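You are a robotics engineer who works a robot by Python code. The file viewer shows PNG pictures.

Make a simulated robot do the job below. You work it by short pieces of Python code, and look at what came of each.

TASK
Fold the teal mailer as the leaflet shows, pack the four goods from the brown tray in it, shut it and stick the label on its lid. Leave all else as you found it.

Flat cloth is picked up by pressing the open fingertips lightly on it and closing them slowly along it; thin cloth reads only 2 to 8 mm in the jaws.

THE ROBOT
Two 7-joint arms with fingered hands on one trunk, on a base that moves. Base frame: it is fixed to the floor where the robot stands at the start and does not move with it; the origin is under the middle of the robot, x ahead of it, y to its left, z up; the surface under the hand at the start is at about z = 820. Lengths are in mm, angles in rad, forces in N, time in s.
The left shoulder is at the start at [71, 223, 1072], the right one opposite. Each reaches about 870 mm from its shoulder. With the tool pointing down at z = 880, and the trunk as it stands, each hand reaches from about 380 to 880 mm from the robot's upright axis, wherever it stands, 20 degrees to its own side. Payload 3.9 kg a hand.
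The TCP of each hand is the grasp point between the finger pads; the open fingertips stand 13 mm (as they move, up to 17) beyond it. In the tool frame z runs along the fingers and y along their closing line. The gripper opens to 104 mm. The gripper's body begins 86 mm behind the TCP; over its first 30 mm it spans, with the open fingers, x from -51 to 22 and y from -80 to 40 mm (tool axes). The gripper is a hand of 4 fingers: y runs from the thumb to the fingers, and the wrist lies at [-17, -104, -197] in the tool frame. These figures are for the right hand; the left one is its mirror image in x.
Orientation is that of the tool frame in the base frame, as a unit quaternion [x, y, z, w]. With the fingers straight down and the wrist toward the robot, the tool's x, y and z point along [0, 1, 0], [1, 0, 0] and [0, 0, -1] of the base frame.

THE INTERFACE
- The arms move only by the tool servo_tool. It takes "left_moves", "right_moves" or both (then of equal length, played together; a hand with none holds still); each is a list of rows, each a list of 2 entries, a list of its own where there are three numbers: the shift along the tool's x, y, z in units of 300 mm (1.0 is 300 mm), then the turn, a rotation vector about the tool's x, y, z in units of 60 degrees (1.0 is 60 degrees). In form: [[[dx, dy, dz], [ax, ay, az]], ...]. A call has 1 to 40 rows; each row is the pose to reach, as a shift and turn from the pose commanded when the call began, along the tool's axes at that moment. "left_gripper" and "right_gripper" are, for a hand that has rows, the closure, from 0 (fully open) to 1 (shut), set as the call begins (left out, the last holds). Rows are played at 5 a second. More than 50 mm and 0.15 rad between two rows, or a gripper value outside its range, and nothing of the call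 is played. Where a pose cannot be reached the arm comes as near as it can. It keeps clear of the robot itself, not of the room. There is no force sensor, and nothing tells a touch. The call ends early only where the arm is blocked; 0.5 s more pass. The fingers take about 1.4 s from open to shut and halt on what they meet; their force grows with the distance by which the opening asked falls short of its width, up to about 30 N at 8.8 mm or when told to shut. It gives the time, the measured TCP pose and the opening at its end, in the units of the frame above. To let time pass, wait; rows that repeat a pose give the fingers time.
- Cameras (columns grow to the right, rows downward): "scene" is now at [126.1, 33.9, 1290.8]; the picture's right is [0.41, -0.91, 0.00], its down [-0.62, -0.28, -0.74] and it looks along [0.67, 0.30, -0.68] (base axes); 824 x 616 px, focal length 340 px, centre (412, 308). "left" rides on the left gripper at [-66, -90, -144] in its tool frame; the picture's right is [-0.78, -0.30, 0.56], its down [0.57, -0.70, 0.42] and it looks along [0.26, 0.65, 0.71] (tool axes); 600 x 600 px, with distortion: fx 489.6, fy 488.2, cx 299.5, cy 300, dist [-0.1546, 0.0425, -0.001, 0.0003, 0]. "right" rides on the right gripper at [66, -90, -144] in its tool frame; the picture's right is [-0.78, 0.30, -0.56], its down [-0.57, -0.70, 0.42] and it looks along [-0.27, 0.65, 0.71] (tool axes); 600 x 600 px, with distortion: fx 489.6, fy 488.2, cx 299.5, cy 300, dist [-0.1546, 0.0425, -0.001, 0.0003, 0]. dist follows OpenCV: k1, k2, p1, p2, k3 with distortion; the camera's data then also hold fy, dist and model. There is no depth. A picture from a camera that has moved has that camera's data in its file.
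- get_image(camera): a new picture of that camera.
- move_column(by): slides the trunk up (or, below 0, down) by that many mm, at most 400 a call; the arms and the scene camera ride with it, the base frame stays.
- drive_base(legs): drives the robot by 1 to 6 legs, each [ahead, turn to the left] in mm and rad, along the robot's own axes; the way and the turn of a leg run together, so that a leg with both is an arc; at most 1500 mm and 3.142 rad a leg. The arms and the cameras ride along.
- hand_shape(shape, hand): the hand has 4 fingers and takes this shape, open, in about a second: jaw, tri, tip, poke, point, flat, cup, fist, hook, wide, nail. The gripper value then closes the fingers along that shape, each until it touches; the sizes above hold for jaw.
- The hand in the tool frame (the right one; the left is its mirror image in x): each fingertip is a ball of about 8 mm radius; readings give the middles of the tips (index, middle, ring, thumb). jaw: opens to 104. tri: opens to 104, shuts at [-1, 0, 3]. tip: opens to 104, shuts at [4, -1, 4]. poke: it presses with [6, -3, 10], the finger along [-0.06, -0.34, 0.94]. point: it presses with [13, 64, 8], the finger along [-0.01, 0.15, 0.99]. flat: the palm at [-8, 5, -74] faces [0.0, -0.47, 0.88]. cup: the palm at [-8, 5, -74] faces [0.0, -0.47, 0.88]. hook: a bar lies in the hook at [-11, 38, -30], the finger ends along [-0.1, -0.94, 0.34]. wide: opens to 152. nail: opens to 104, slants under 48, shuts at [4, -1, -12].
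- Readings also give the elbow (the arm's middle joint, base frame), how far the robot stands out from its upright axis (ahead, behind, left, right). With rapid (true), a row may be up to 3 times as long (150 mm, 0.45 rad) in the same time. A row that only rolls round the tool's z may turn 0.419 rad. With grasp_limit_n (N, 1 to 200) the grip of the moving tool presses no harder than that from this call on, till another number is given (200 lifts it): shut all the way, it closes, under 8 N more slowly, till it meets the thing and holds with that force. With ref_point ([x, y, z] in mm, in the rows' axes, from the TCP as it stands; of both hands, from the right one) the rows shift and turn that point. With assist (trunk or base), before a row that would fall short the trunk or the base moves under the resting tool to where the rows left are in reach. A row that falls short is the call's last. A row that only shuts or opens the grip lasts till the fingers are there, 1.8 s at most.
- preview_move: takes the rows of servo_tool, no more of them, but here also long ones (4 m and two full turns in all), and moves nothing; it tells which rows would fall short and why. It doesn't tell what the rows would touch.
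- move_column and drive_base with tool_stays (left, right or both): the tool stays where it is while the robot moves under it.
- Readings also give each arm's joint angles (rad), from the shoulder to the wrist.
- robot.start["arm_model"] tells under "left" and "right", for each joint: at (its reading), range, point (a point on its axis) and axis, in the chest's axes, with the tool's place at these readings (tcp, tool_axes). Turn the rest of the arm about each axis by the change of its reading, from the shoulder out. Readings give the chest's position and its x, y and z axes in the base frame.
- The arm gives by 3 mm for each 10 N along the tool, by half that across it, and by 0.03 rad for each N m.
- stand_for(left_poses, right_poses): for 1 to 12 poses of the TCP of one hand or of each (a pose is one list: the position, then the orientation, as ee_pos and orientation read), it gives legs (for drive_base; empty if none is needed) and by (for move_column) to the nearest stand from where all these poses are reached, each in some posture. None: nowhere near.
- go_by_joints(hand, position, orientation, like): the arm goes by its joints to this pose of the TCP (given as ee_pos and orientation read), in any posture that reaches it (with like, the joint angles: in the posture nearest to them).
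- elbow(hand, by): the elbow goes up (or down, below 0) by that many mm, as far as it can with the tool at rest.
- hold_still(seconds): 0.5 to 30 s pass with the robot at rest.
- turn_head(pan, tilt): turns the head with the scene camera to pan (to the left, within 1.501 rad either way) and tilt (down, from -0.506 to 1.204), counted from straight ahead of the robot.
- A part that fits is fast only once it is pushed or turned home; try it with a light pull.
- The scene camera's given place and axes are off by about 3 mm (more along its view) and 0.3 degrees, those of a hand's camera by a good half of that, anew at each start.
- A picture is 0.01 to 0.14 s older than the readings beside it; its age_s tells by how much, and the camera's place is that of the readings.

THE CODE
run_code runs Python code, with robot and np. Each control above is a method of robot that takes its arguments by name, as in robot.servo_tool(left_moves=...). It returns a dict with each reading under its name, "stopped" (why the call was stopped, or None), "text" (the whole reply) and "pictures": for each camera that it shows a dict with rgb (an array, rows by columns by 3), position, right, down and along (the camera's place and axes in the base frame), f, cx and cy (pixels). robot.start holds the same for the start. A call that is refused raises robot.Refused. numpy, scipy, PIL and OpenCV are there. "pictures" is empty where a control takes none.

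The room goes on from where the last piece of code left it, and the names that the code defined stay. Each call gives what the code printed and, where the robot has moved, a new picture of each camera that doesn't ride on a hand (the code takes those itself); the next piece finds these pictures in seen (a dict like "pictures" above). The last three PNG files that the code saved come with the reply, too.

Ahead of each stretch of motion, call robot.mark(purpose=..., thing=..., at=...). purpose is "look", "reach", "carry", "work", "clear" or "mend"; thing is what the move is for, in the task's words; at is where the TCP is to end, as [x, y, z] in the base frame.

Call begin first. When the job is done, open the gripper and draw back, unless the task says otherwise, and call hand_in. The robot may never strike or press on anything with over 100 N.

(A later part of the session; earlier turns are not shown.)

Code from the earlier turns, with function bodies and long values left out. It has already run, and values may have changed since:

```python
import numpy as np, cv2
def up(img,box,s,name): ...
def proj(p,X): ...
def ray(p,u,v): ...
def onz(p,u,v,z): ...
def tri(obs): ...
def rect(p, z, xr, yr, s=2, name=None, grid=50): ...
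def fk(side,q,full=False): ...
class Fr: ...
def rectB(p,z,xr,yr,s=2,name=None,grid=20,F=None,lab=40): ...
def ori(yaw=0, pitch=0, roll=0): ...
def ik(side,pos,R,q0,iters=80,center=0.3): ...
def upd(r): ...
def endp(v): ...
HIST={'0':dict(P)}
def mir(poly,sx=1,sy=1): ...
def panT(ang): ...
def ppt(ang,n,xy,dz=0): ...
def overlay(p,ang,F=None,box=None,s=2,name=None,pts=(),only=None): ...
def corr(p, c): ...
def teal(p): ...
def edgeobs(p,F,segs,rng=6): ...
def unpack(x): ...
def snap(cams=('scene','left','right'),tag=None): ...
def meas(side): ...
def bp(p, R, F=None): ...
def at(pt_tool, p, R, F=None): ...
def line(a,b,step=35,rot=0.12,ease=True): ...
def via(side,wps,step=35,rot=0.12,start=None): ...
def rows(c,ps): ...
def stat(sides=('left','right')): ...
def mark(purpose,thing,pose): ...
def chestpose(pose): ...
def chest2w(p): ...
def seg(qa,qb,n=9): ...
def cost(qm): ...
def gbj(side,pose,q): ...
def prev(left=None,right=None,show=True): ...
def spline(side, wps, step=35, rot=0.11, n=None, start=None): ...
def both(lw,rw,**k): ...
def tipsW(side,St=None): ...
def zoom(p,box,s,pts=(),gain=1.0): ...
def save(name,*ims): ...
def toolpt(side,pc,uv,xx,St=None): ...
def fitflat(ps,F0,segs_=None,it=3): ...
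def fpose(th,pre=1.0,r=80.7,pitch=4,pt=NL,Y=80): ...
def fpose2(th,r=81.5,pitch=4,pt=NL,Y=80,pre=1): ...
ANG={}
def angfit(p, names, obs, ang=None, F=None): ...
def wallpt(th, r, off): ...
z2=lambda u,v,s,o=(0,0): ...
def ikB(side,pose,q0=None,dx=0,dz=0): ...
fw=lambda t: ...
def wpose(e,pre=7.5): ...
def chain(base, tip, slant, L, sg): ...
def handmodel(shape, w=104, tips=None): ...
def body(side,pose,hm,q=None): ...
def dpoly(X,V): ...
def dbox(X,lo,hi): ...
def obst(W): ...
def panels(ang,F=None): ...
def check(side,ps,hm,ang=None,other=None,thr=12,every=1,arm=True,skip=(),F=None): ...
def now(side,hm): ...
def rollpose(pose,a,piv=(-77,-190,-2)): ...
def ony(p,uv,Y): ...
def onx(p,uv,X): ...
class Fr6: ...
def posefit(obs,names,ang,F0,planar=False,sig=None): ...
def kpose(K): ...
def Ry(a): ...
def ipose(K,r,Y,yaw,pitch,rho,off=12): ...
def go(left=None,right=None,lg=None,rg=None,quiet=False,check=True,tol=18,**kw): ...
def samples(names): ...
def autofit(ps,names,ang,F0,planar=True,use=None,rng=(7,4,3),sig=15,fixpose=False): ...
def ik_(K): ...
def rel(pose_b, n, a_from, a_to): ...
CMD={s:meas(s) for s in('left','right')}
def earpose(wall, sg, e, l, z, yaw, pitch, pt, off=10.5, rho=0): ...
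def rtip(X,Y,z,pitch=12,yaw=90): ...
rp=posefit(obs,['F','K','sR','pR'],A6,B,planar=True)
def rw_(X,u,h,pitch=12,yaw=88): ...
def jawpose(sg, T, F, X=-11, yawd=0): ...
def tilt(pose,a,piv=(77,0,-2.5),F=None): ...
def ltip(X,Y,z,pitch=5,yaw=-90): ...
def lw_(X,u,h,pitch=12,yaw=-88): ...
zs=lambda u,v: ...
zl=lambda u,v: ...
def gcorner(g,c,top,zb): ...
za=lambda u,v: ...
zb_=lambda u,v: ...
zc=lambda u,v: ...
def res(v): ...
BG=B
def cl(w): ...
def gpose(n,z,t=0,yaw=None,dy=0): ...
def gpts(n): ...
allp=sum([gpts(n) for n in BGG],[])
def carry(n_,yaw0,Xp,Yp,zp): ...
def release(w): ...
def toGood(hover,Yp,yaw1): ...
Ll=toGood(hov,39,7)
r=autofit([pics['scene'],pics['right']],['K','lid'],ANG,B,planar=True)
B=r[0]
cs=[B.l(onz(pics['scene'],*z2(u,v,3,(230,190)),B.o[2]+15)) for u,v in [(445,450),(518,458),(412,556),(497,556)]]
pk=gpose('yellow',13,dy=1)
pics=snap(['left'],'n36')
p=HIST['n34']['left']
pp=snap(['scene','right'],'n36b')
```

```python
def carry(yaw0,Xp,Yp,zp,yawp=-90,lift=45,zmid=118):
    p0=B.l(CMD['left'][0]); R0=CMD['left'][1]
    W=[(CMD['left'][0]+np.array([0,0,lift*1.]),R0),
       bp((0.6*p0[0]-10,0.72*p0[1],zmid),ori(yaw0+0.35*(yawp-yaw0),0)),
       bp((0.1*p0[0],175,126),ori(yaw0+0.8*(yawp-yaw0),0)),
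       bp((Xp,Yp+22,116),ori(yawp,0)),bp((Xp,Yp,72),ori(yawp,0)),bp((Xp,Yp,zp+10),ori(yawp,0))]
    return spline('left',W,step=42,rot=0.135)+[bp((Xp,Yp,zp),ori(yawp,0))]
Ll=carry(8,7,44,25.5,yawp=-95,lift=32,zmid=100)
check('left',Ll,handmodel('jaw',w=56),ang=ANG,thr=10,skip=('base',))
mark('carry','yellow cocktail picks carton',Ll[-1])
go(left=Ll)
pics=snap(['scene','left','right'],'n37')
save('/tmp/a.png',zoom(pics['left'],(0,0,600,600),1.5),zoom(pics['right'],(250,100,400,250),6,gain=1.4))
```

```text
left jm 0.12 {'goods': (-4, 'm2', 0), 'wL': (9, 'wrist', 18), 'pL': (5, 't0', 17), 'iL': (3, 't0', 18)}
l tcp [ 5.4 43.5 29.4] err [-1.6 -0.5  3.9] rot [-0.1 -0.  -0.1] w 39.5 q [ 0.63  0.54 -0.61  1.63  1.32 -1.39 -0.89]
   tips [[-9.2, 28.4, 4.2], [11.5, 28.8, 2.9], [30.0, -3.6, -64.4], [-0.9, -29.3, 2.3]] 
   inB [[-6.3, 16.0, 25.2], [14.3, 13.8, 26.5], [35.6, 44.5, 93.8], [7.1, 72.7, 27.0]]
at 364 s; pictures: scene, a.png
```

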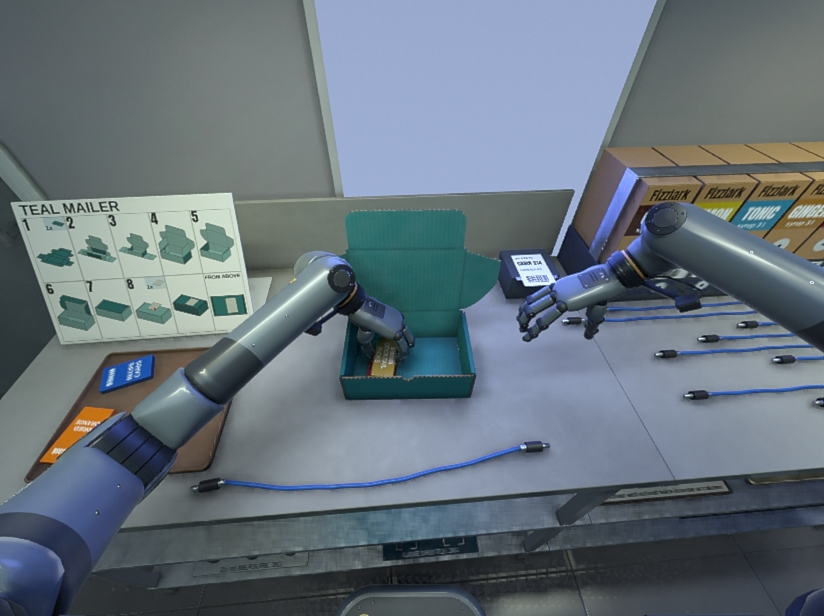

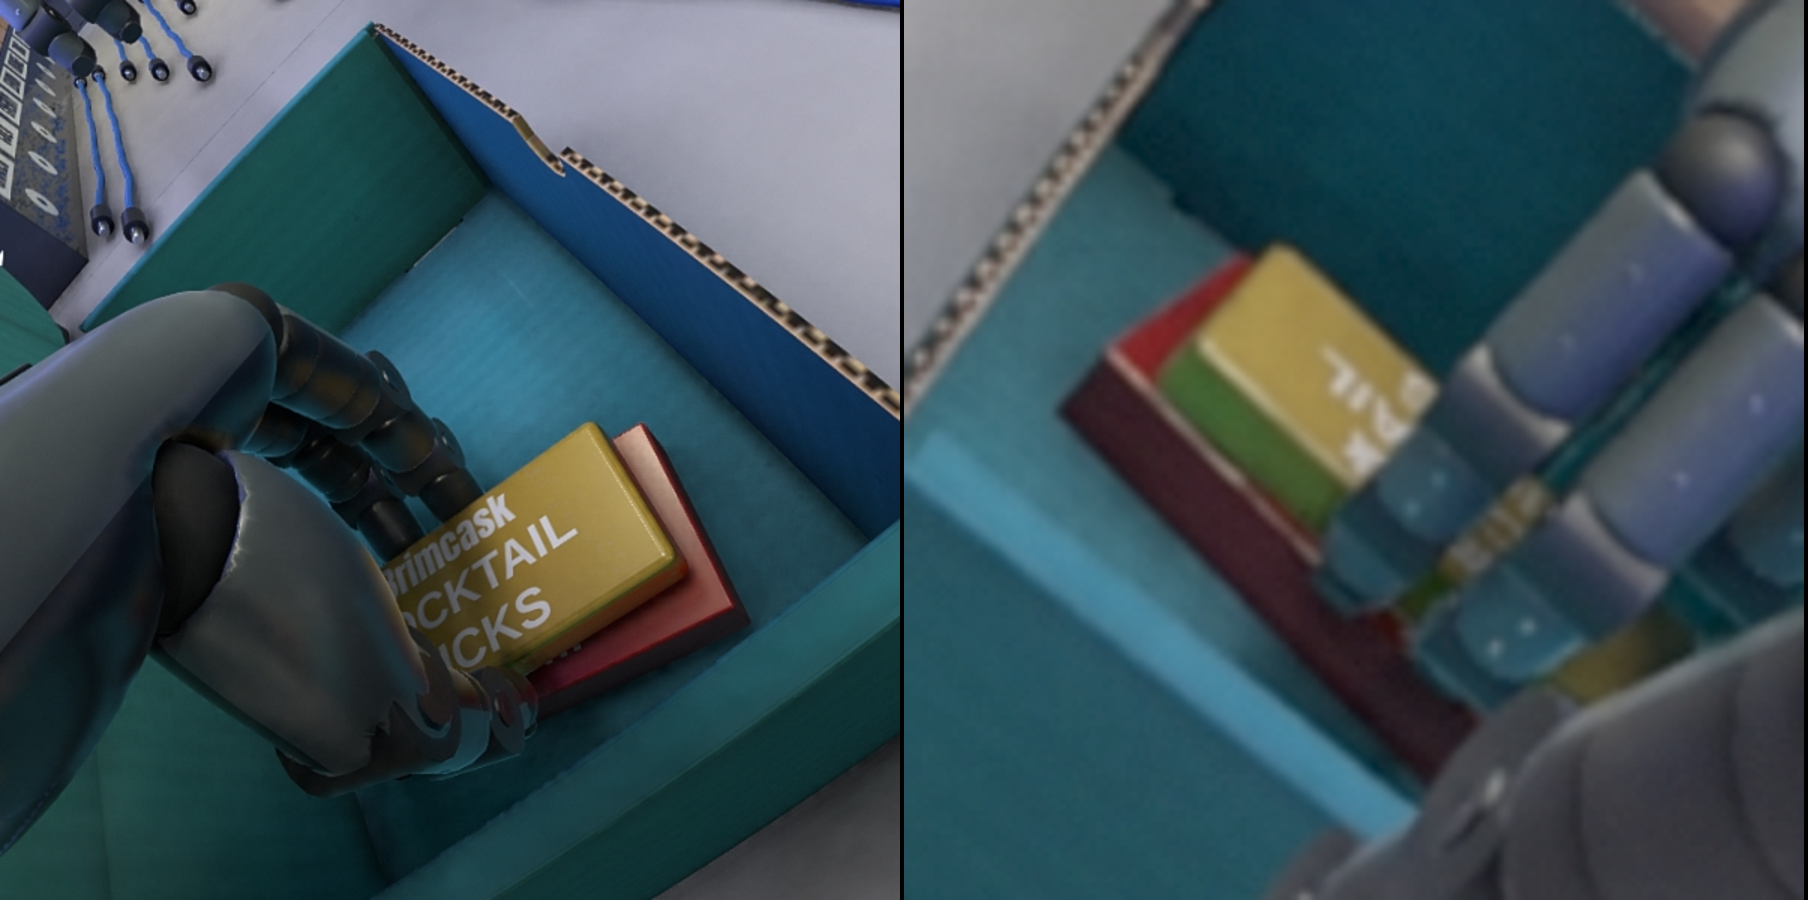

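```python
def toGood(hover,yaw0,yaw1,zmid=92):
    p0=B.l(CMD['left'][0]); p1=B.l(hover[0]); R0=CMD['left'][1]
    first=[(CMD['left'][0]+np.array([0,0,dz]),R0) for dz in (6.,16.)]
    W=[bp((p0[0],p0[1],75),ori(yaw0,0)),bp((p0[0]-3,p0[1]+22,114),ori(yaw0,0)),
       bp((0.15*p1[0],190,122),ori(yaw0+0.2*(yaw1-yaw0),0)),
       bp((0.7*p1[0]-15,0.78*p1[1],zmid),ori(yaw0+0.72*(yaw1-yaw0),0)),
       (hover[0]+np.array([0,0,16.]),hover[1]),hover]
    return first+spline('left',W,step=44,rot=0.14,start=first[-1])
hov=gpose('blue',36,t=17,dy=-1.5)
mark('clear','yellow cocktail picks carton',CMD['left'])
go(left=[bp((7,42.5,27),ori(-95,0))],lg=cl(55),grasp_limit_n=200)
Ll=toGood(hov,-95,23.7)
check('left',Ll,handmodel('jaw',w=68),ang=ANG,thr=10,skip=('base',))
mark('reach','blue recipe cards carton',gpose('blue',13,t=17))
go(left=Ll[:6]); 
go(left=Ll[6:],lg=cl(68))
pics=snap(['scene','left','right'],'n38')
save('/tmp/a.png',zoom(pics['left'],(0,0,600,600),1.6,pts=allp,gain=1.2))
r=autofit([pics['scene'],pics['right']],['K','lid'],ANG,B,planar=True)
save('/tmp/b.png',overlay(pics['scene'],r[1],r[0],box=(230,190,610,460),s=3))
```

```text
l tcp [ 6.3 42.3 28.8] err [-0.7 -0.2  1.8] rot [ 0.   0.  -0.1] w 43.4 q [ 0.64  0.54 -0.61  1.63  1.31 -1.39 -0.88]
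   tips [[-9.8, 29.5, 4.4], [10.6, 28.7, 2.3], [30.0, -3.6, -64.4], [-0.5, -30.6, 2.9]] 
   inB [[-6.1, 13.8, 24.4], [14.3, 12.7, 26.5], [36.5, 43.2, 93.2], [8.5, 72.8, 25.9]]
left jm 0.45 {'goods': (-9, 't2', 20), 'pL': (4, 't0', 0), 'iL': (3, 't0', 0)}
l tcp [  0.6 117.2 121.4] err [ 0.5 -0.5  1.5] rot [ 0.  -0.1  0. ] w 54.8 q [ 0.56  0.73 -0.4   1.88  1.39 -1.49 -0.66]
   tips [[-9.5, 35.2, 3.8], [10.8, 34.8, 3.6], [29.6, -7.0, -53.8], [0.3, -36.0, 2.6]] 
   inB [[-5.2, 81.2, 117.5], [14.9, 83.7, 117.8], [29.2, 127.2, 175.2], [-2.9, 153.0, 118.8]]
l tcp [-32.6 583.2  35.3] err [ 0.  -1.1 -0.7] rot [-0.2 -0.2 -0.1] w 66.6 q [-0.08  0.82  0.24  1.64  0.64 -1.1   0.31]
   tips [[-10.9, 40.5, 4.1], [11.3, 41.1, 3.8], [29.6, -7.0, -53.8], [-0.4, -43.1, 2.9]] 
   inB [[8.9, 589.3, 31.3], [0.6, 609.9, 31.5], [-50.9, 607.7, 88.9], [-71.9, 565.6, 32.3]]
pose [ 0.2  0.2 -0.1] {'K': (88.0, 8), 'lid': (-2.8, 2)} n [269, 265] med 0.47
at 372 s; pictures: scene, a.png, b.png
```

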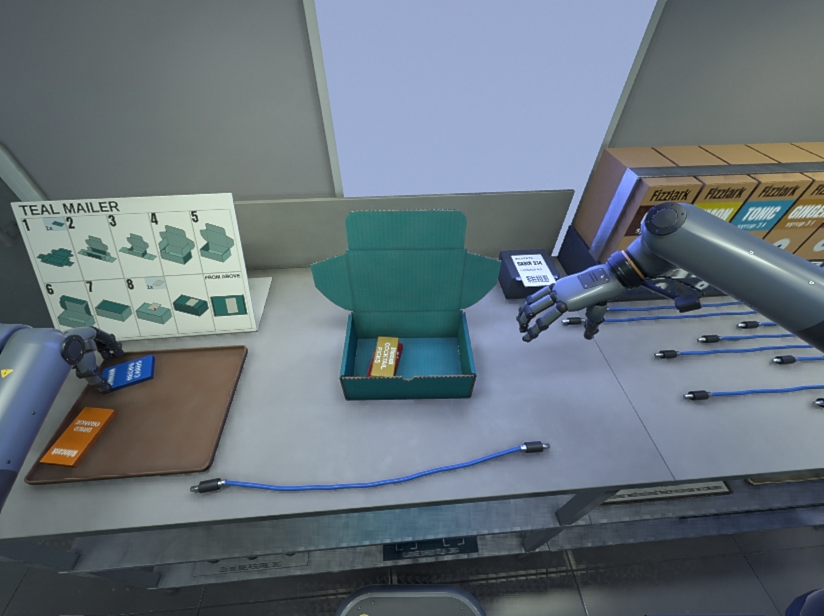

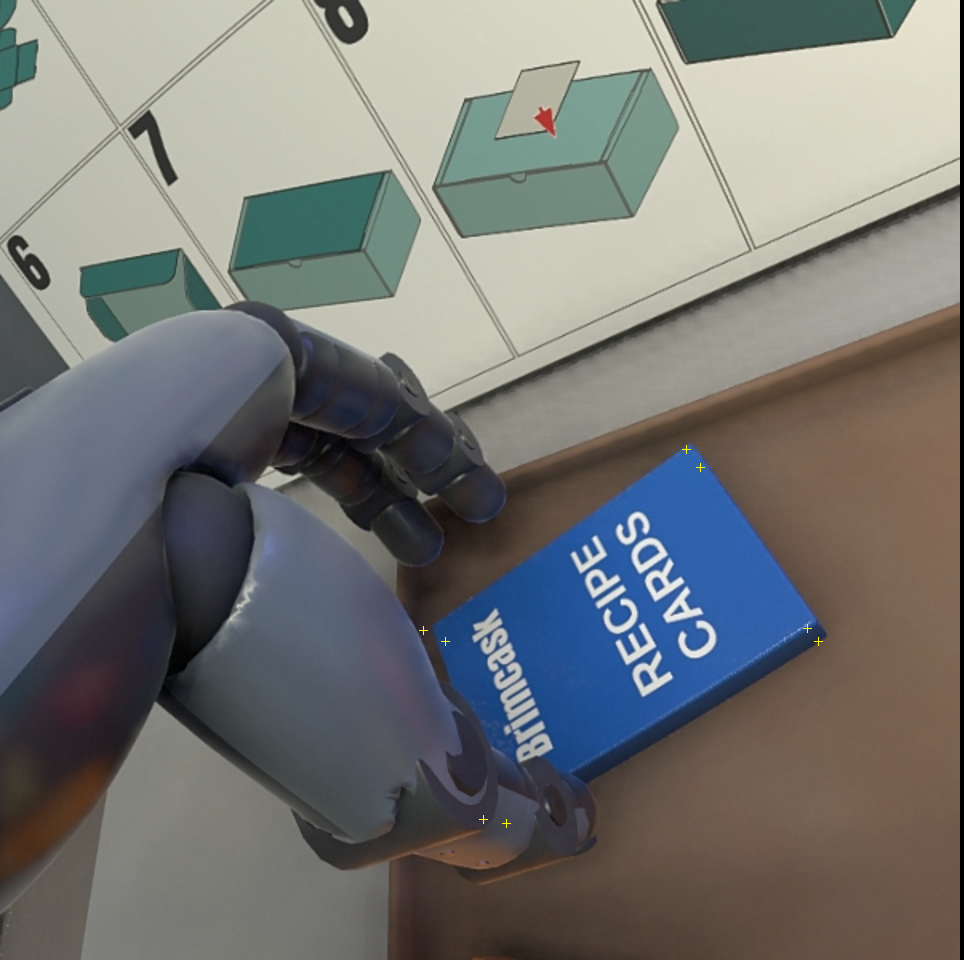

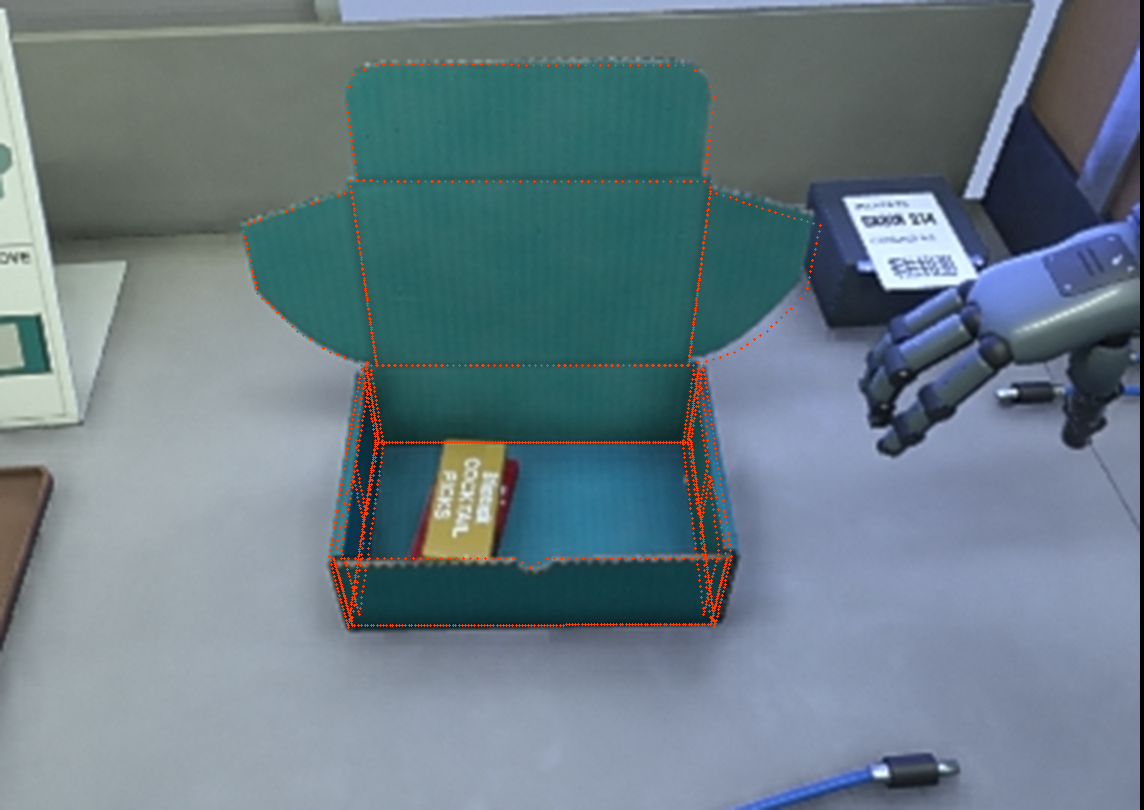

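```python
B=r[0]
pk=gpose('blue',14.5,t=15.5,dy=-1)
go(left=[gpose('blue',23,t=15.5,dy=-1),pk])
go(left=[pk],lg=1.0,grasp_limit_n=12)
pics=snap(['left'],'n39')
save('/tmp/a.png',zoom(pics['left'],(0,0,600,600),1.6,pts=allp,gain=1.2))
```

```text
l tcp [-33.1 582.4  16.8] err [-0.4 -0.5  2.3] rot [-0.1 -0.2 -0.2] w 66.6 q [-0.08  0.8   0.22  1.62  0.62 -1.06  0.3 ]
   tips [[-10.9, 40.5, 4.1], [11.3, 41.1, 3.8], [29.6, -7.0, -53.8], [-0.4, -43.1, 2.9]] 
   inB [[8.4, 588.5, 12.8], [0.1, 609.1, 13.0], [-51.5, 606.8, 70.5], [-72.5, 564.8, 13.8]]
l tcp [-32.9 582.5  16.3] err [-0.2 -0.4  1.8] rot [-0.1 -0.1 -0.2] w 53.8 q [-0.08  0.8   0.22  1.61  0.62 -1.06  0.3 ]
   tips [[-9.5, 35.0, 3.9], [11.8, 34.1, 4.1], [30.5, -6.5, -56.3], [-0.4, -35.0, 2.9]] 
   inB [[3.0, 587.8, 12.4], [-6.4, 606.9, 12.2], [-51.2, 607.9, 72.5], [-64.9, 568.2, 13.3]]
at 378 s; pictures: scene, a.png
```

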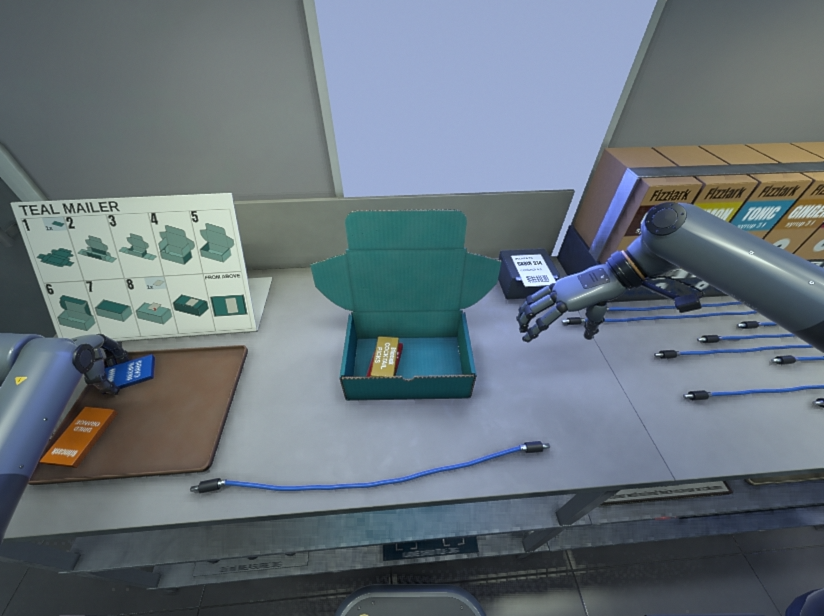

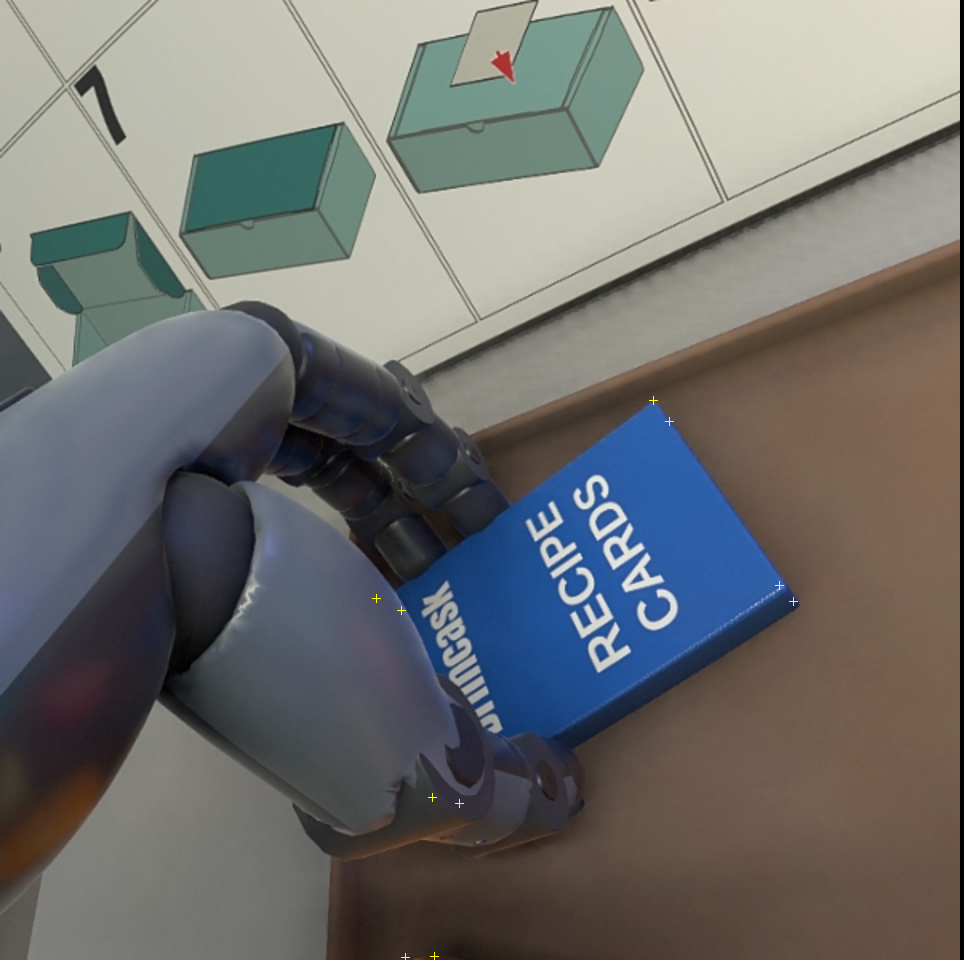

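```python
def carry2(yaw0,Xp,Yp,zp,yawp=-90,zmid=110):
    p0=B.l(CMD['left'][0]); R0=CMD['left'][1]
    W=[bp((p0[0]-12,p0[1]-40,75),ori(yaw0+0.06*(yawp-yaw0),0)),
       bp((0.6*p0[0]-25,0.66*p0[1],zmid),ori(yaw0+0.4*(yawp-yaw0),0)),
       bp((0.1*p0[0]-5,175,126),ori(yaw0+0.8*(yawp-yaw0),0)),
       bp((Xp-2,Yp+35,114),ori(yawp,0)),bp((Xp,Yp,70),ori(yawp,0)),bp((Xp,Yp,zp+10),ori(yawp,0))]
    return spline('left',W,step=42,rot=0.135)+[bp((Xp,Yp,zp),ori(yawp,0))]
c=CMD['left']
mark('carry','blue recipe cards carton',bp((20,-42,11.5),ori(-90,0)))
go(left=[(c[0]+np.array([0,0,dz]),c[1]) for dz in (8.,26.)])
pics=snap(['left'],'n40')
save('/tmp/a.png',zoom(pics['left'],(0,0,600,600),1.4,gain=1.2))
Ll=carry2(23.8,20,-41,11.5)
check('left',Ll,handmodel('jaw',w=68),ang=ANG,thr=10,skip=('base',))
```

```text
l tcp [-32.8 583.3  42.5] err [-0.1  0.4  2. ] rot [-0.1 -0.1 -0.2] w 52.8 q [-0.08  0.83  0.25  1.66  0.64 -1.11  0.31]
   tips [[-9.5, 35.0, 3.9], [11.8, 34.1, 4.1], [30.3, -4.5, -64.4], [-0.4, -35.0, 2.9]] 
   inB [[3.1, 588.5, 38.6], [-6.3, 607.7, 38.4], [-49.2, 609.3, 106.8], [-64.8, 568.9, 39.5]]
left jm 0.37 {'table': (2, 'm2', 21), 'lid': (4, 'wrist', 21), 'tuck': (6, 'wrist', 19), 'pR': (10, 'm0', 19), 'iR': (8, 'm0', 21)}
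at 380 s; pictures: scene, a.png
```

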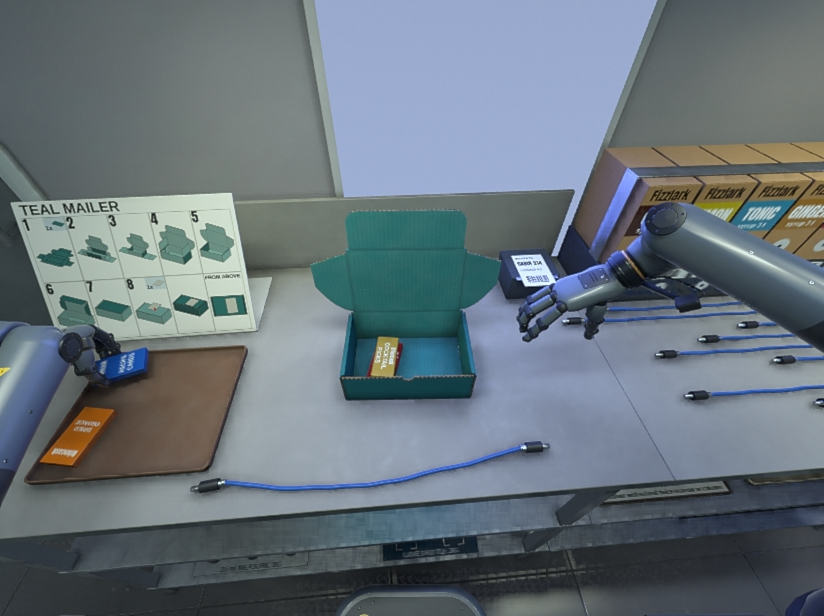

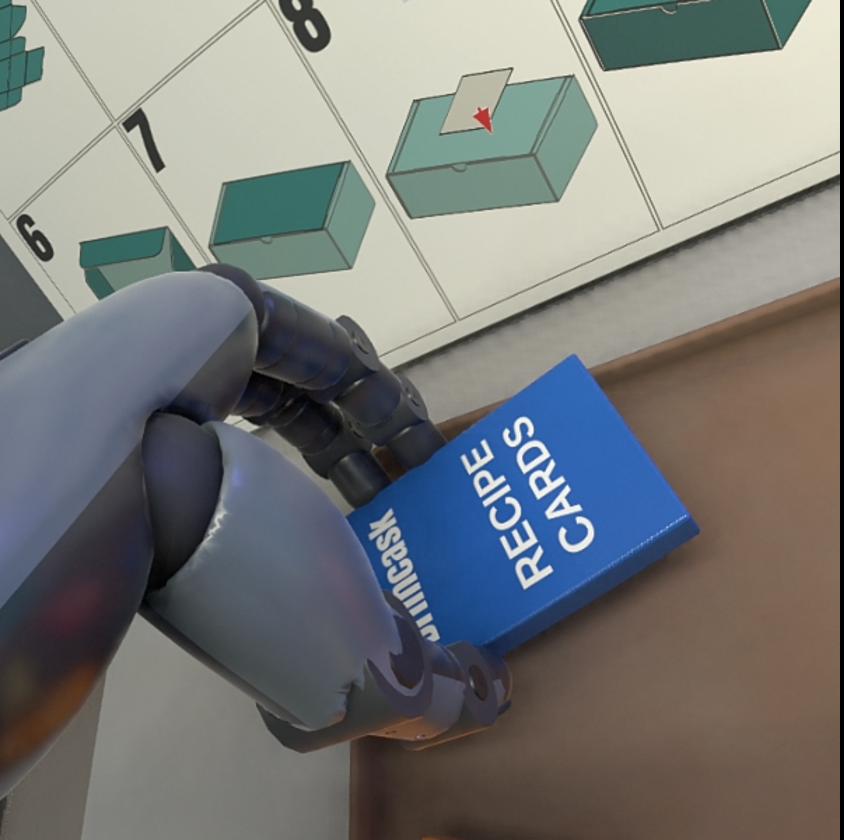

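```python
Ll=carry2(23.8,17,-40,11.5,yawp=-88)
check('left',Ll,handmodel('jaw',w=68),ang=ANG,thr=10,skip=('base',))
go(left=Ll)
pics=snap(['scene','left','right'],'n41')
save('/tmp/a.png',zoom(pics['left'],(0,0,600,600),1.5),zoom(pics['scene'],(330,300,490,410),5.5,gain=1.3))
```

```text
left jm 0.36 {'table': (2, 'm2', 20), 'iR': (9, 'm0', 20)}
l tcp [ 15.9 -40.4  15. ] err [-1.1 -0.4  3.5] rot [ 0.   0.  -0.1] w 52.2 q [ 0.72  0.39 -0.74  1.51  1.18 -1.24 -0.69]
   tips [[-10.6, 34.3, 4.2], [11.8, 34.1, 4.1], [29.2, -4.0, -64.9], [0.9, -35.0, 3.2]] 
   inB [[6.5, -75.0, 10.8], [28.8, -74.1, 10.9], [45.0, -35.4, 79.9], [15.6, -5.4, 11.8]]
at 388 s; pictures: scene, a.png
```

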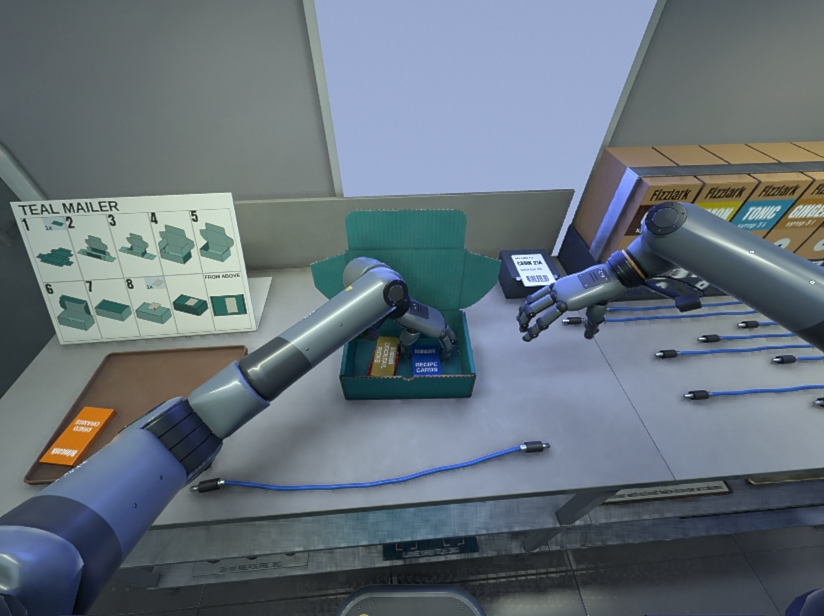

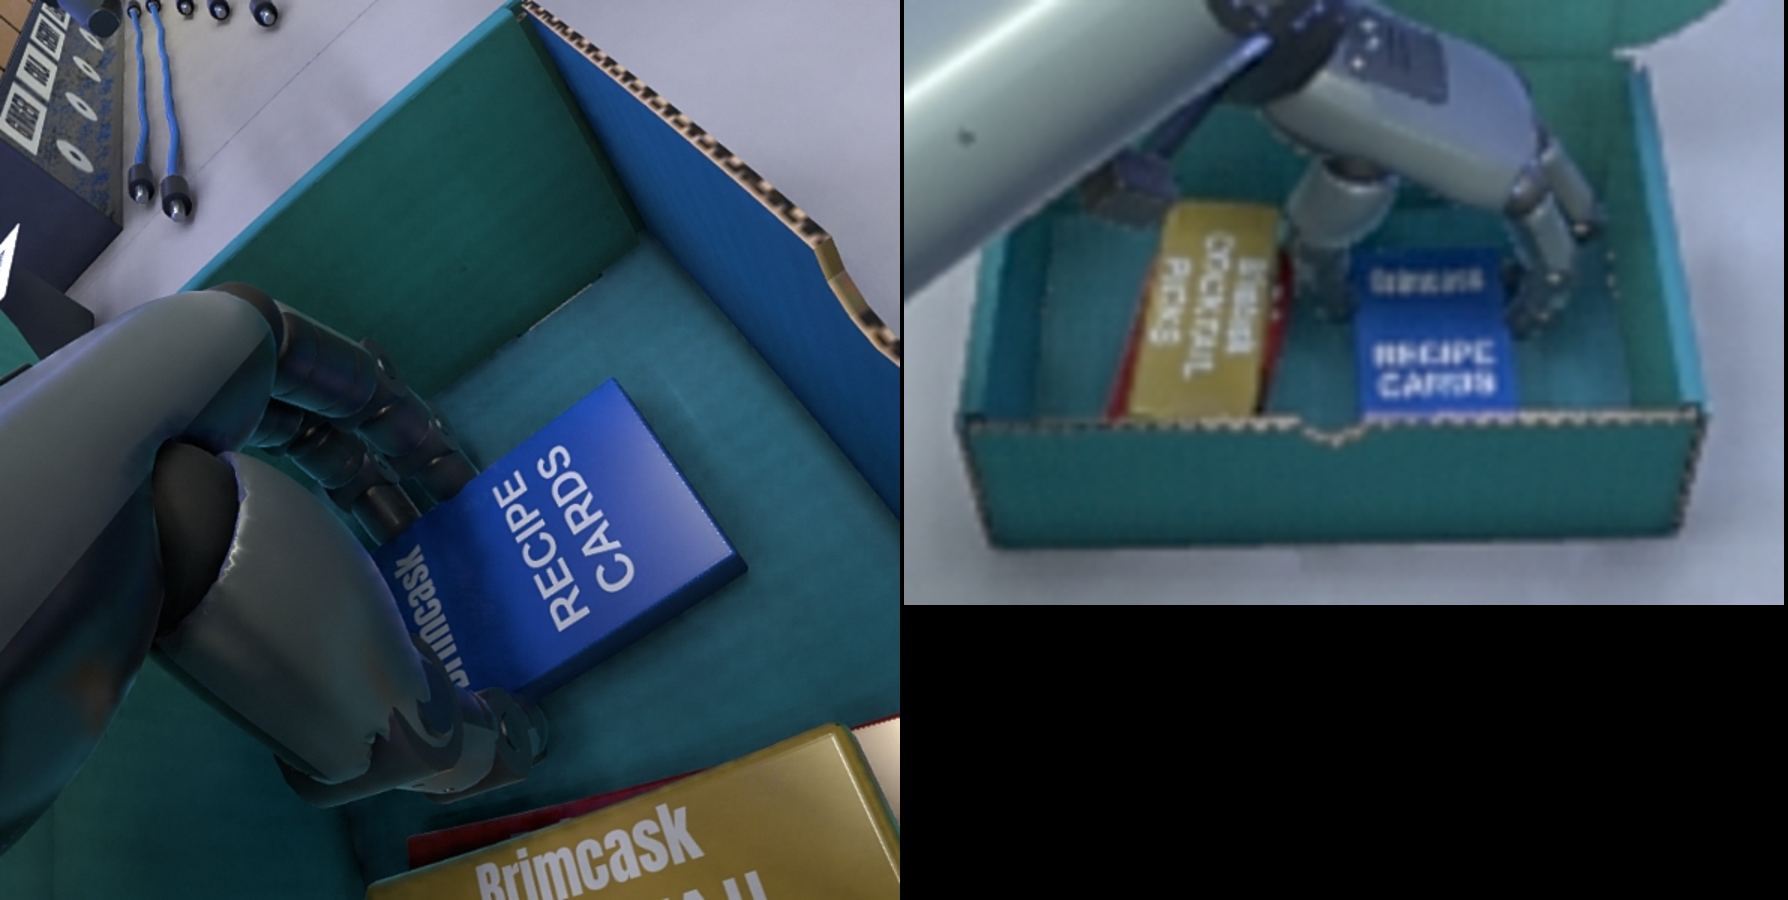

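```python
mark('clear','blue recipe cards carton',CMD['left'])
release(69)
hov=gpose('orange',36,t=22,yaw=-96.6,dy=5.5)
p0=B.l(CMD['left'][0]); R0=CMD['left'][1]
first=[(CMD['left'][0]+np.array([0,0,dz]),R0) for dz in (7.,18.)]
W=[bp((p0[0]-1,p0[1],75),ori(-88,0)),bp((p0[0]-6,p0[1]+30,116),ori(-88,0)),bp((-25,190,124),ori(-90,0)),bp((-110,480,90),ori(-94,0)),(hov[0]+np.array([0,0,16.]),hov[1]),hov]
Ll=first+spline('left',W,step=46,rot=0.14,start=first[-1])
check('left',Ll,handmodel('jaw',w=68),ang=ANG,thr=10,skip=('base',))
mark('reach','orange dried-orange carton',gpose('orange',14,t=22,yaw=-96.6))
go(left=Ll)
pics=snap(['scene','left','right'],'n42')
save('/tmp/a.png',zoom(pics['left'],(0,0,600,600),1.6,pts=allp,gain=1.2))
r=autofit([pics['scene'],pics['right']],['K','lid'],ANG,B,planar=True)
save('/tmp/b.png',overlay(pics['scene'],r[1],r[0],box=(230,190,610,460),s=3))
save('/tmp/c.png',rectB(pics['left'],14,(-230,-60),(520,660),s=5,F=BG,grid=10))
```

```text
l tcp [ 16.  -39.9  14.9] err [-1.   0.1  3.4] rot [ 0.1  0.  -0.1] w 70.4 q [ 0.72  0.39 -0.74  1.52  1.18 -1.24 -0.69]
   tips [[-11.2, 41.4, 3.7], [10.8, 44.8, 4.2], [30.1, -7.5, -55.0], [0.2, -43.8, 2.9]] 
   inB [[6.2, -81.6, 11.1], [28.3, -84.3, 10.6], [45.8, -31.5, 69.9], [14.7, 3.9, 12.0]]
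left jm -8.27 {'table': (9, 'm2', 0), 'goods': (-9, 't2', 52), 'lid': (-45, 'wrist', 8), 'tuck': (-46, 'wrist', 19), 'eKR': (6, 'r0', 8), 'wR': (7, 'flange', 19), 'sR': (8, 'r0', 8), 'pR': (3, 'r0', 10), 'iR': (-1, 'r0', 8)}
l tcp [-132.   572.7   37.8] err [1.7 1.6 1.8] rot [-0.   0.2  0. ] w 69.5 q [ 0.88  1.52 -1.41  1.02  2.52 -1.48 -2.21]
   tips [[-11.2, 41.4, 3.7], [10.8, 41.5, 4.4], [30.3, -7.6, -53.8], [0.2, -43.8, 2.9]] 
   inB [[-147.1, 532.6, 34.1], [-125.3, 530.3, 33.3], [-100.9, 577.4, 91.4], [-127.6, 616.3, 34.8]]
pose [ 9.4  9.3 -1.1] {'K': (90.2, 4), 'lid': (-17.3, 6)} n [36, 43] med 0.53
at 403 s; pictures: scene, a.png, b.png, c.png
```

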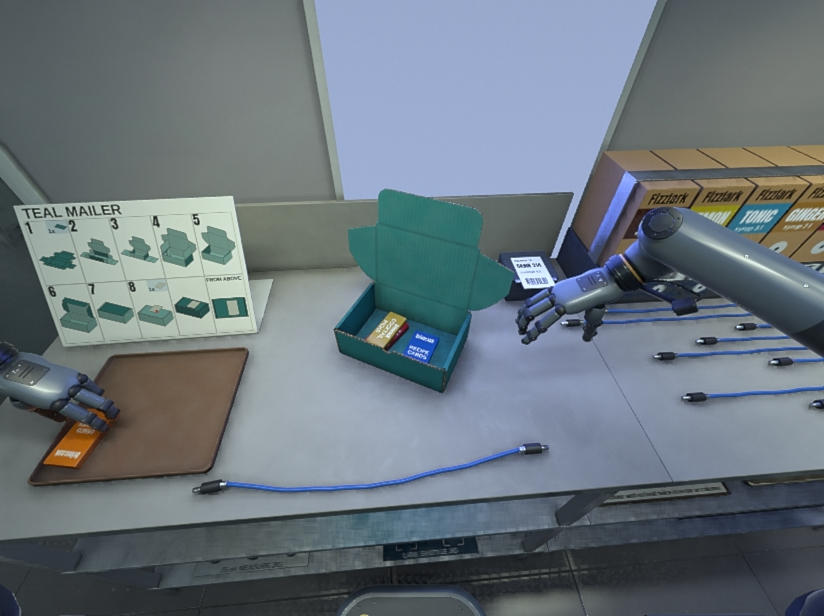

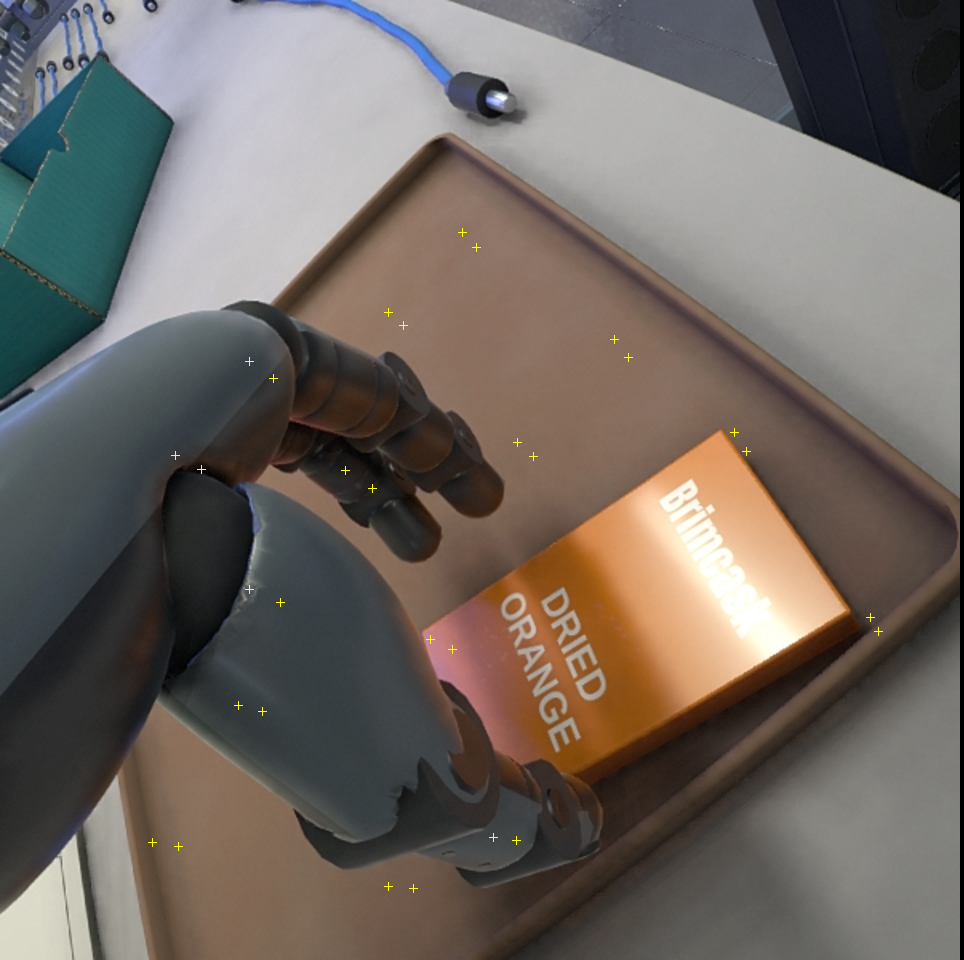

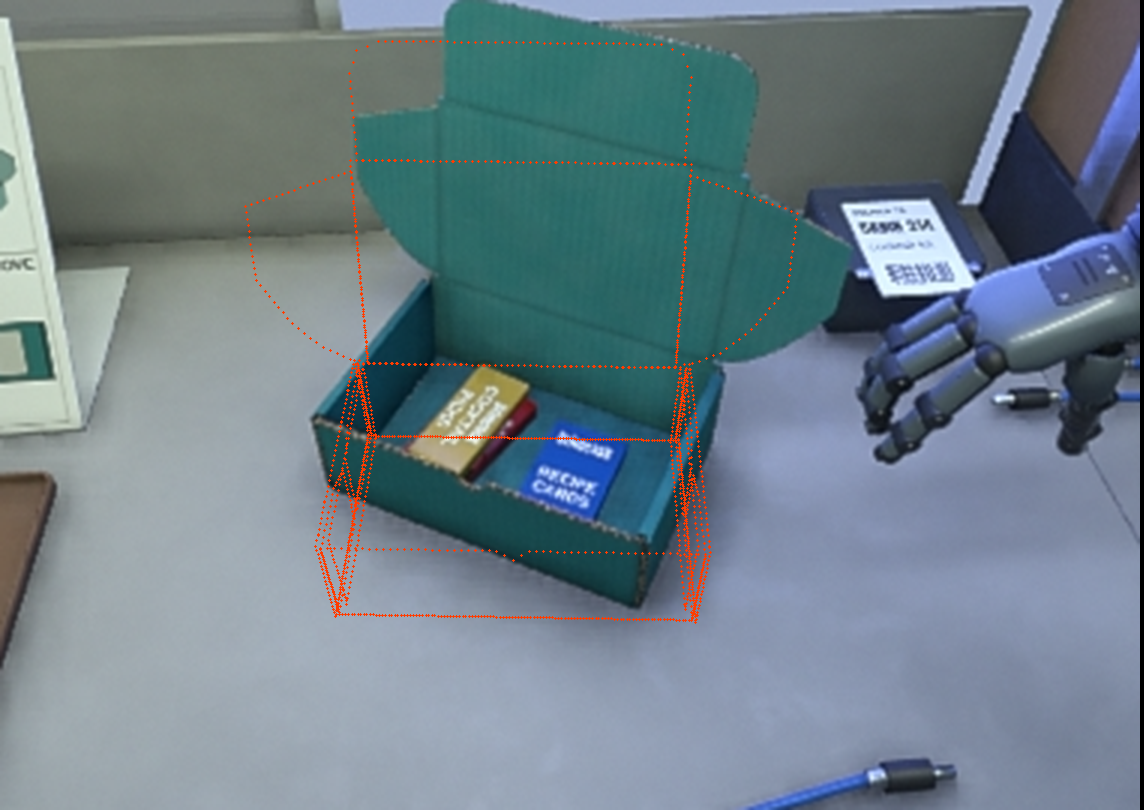

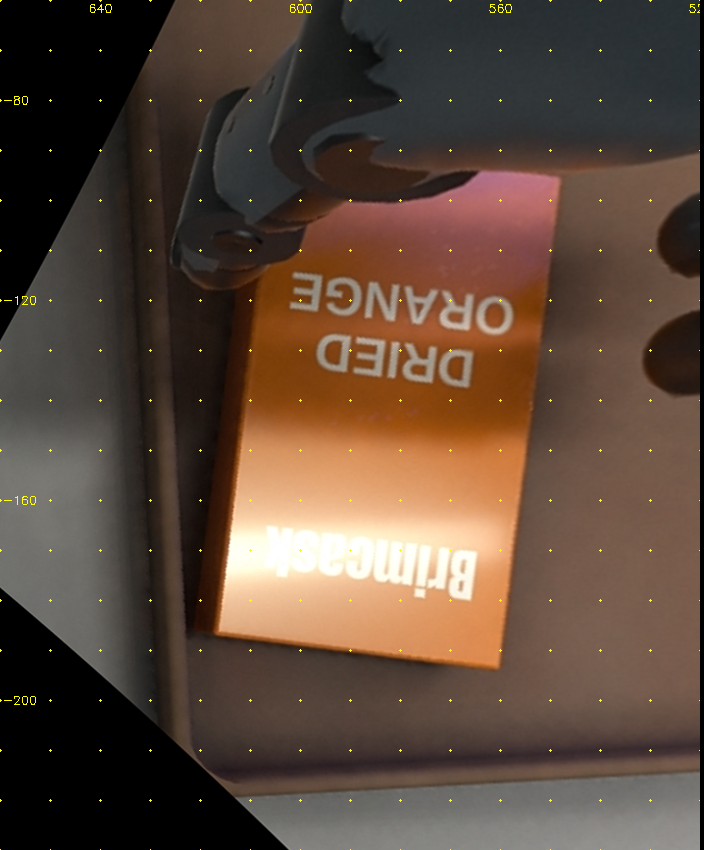

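```python
for p_ in Ll:
    Rb=B.R.T@p_[1]; print(np.round(B.l(p_[0])).tolist(), round(float(np.degrees(np.arctan2(Rb[1,1],Rb[0,1]))),1), round(float(Rb[2,1]),2),end=' | ')
print()
import dis
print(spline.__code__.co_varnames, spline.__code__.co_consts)
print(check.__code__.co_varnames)
```

```text
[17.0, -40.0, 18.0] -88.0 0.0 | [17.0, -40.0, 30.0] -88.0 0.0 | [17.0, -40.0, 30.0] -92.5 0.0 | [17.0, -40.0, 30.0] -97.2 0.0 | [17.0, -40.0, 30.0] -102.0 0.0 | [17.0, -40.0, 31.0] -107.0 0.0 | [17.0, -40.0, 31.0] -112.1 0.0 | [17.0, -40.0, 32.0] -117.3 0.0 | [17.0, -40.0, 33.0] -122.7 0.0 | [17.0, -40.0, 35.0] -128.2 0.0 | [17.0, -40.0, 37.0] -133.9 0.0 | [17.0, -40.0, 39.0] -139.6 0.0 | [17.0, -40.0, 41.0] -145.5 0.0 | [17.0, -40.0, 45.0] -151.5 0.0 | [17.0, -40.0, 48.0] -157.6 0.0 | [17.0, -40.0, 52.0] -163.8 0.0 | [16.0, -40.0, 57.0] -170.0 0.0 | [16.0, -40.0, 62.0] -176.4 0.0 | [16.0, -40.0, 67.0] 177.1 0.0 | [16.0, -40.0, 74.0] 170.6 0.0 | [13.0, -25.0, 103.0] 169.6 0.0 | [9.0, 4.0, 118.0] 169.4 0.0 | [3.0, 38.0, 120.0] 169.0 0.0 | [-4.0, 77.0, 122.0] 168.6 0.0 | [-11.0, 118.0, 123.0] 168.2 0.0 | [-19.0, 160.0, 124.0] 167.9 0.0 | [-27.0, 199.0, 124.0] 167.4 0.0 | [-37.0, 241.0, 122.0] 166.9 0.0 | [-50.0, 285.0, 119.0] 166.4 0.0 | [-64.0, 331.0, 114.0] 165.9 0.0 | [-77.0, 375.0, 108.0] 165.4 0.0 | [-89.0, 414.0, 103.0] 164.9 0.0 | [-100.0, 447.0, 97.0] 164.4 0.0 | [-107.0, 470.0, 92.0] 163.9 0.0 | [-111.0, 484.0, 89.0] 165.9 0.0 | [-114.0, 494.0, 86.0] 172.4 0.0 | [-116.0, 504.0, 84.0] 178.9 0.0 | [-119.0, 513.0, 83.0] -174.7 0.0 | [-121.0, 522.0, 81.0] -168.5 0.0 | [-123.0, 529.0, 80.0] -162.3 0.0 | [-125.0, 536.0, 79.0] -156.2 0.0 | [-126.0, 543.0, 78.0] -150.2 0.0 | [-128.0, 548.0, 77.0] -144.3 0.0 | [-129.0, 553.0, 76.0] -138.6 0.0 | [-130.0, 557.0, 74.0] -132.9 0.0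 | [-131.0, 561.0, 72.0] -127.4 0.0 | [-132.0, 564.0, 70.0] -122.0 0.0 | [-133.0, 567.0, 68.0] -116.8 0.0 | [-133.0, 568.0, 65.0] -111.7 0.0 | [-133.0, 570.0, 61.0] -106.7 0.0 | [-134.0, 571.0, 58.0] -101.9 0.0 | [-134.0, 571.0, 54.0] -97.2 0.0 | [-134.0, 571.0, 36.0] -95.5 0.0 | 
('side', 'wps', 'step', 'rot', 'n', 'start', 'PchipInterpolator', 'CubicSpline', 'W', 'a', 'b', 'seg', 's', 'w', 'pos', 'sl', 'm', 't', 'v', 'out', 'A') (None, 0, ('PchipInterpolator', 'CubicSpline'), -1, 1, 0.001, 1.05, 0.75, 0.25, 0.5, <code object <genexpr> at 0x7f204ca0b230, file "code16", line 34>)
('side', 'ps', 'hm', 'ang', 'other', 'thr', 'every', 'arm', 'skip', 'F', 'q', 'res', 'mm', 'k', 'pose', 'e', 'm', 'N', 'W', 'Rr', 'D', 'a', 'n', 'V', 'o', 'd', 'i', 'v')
at 403 s; pictures: none, as the robot has not moved
```

```python
import types
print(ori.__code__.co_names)
used={}
def gnames(co):
    s=set(co.co_names)
    for k in co.co_consts:
        if isinstance(k,types.CodeType): s|=gnames(k)
    return s
for k,v in list(globals().items()):
    if isinstance(v,types.FunctionType) and v.__globals__ is globals():
        for nme in gnames(v.__code__):
            if nme in globals() and not callable(globals()[nme]) and not isinstance(globals()[nme],types.ModuleType): used.setdefault(nme,[]).append(k)
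print({k:v[:5] for k,v in used.items()})
R0=np.array([[0,1,0],[1,0,0],[0,0,-1.]])
print(np.round(ori(-94,3),2), np.round(ori(0,-5),2))
```

```text
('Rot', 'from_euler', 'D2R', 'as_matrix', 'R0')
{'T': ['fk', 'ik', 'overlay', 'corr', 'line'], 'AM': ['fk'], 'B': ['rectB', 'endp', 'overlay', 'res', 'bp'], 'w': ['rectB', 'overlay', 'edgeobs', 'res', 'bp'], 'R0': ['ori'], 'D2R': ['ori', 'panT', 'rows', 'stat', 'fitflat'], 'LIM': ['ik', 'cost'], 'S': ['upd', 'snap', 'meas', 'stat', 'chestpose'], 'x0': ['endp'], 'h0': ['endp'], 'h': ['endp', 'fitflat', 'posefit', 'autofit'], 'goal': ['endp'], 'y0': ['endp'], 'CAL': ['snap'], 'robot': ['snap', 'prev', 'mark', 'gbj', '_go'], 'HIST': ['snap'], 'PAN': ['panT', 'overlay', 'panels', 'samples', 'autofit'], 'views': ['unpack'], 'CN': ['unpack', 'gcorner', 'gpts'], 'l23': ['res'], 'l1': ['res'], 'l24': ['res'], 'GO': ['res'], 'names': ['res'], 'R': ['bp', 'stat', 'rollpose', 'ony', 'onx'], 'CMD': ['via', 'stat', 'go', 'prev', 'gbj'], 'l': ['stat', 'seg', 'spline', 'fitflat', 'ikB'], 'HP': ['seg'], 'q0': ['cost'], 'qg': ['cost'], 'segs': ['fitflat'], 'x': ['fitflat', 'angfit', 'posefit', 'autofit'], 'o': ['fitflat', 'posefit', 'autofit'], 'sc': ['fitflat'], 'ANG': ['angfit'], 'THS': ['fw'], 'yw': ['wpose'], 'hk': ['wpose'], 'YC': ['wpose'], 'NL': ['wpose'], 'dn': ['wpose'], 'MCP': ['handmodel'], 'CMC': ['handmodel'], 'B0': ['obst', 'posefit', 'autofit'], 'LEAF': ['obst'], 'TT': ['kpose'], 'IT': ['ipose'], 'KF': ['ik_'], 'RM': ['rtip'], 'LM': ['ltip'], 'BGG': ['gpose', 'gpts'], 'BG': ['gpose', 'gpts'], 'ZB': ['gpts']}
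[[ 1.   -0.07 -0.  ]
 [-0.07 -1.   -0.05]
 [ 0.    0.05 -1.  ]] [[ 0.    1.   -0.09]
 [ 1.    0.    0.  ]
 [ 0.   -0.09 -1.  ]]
at 403 s; pictures: none, as the robot has not moved
```

```python
_ori0=ori
def ori(yaw=0,pitch=0,roll=0):
    globals()['R0']=np.array([[0,1,0],[1,0,0],[0,0,-1.]])
    return _ori0(yaw,pitch,roll)
import io,contextlib,ast
def chk(side,ps_,hm,ang=None,lim=0,allow=(),**k):
    buf=io.StringIO()
    with contextlib.redirect_stdout(buf): check(side,ps_,hm,ang=ang or ANG,**k)
    s_=buf.getvalue().strip(); print(s_,'rows',len(ps_))
    d_=ast.literal_eval(s_[s_.index('{'):])
    bad={n_:v_ for n_,v_ in d_.items() if v_[0]<lim and n_ not in allow}
    if bad: raise RuntimeError('clearance '+str(bad))
pics=snap(['scene','left','right'],'n43')
p=pics['scene']; o=(230,190)
obs=[(p,'base',(-77,119.7),z2(328,486,3,o)),(p,'base',(-77,-119.7),z2(638,607,3,o)),(p,'F',(-157.8,117.2),z2(316,420,3,o)),(p,'F',(-157.8,-117.2),z2(644,541,3,o)),
(p,'lid',(308.3,-109.7),z2(748,177,3,o)),(p,'lid',(308.3,109.7),z2(440,100,3,o)),(p,'K',(158.3,-117.2),z2(722,365,3,o)),(p,'K',(158.3,117.2),z2(432,277,3,o))]
F0=Fr(B.w(np.array([45,0,0.])),B.h-0.45)
rp=posefit(obs,['lid'],ANG,F0,planar=True)
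r=autofit([pics['scene'],pics['left'],pics['right']],['K','lid','wL','wR','tuck','F'],rp[1],rp[0],planar=True)
print(np.round(B.l(r[0].o)),np.degrees(r[0].h-B.h))
save('/tmp/a.png',overlay(pics['scene'],r[1],r[0],box=(300,180,540,410),s=4.5))
save('/tmp/b.png',zoom(pics['scene'],(320,270,490,400),7,gain=1.4))
save('/tmp/c.png',overlay(pics['right'],r[1],r[0],s=1.6))
```

```text
Traceback (most recent call last):
  File "code148", line 17, in <module>
    F0=Fr(B.w(np.array([45,0,0.])),B.h-0.45)
TypeError: Fr.__init__() missing 2 required positional arguments: 'z' and 'h'
at 406 s; pictures: none, as the robot has not moved
```

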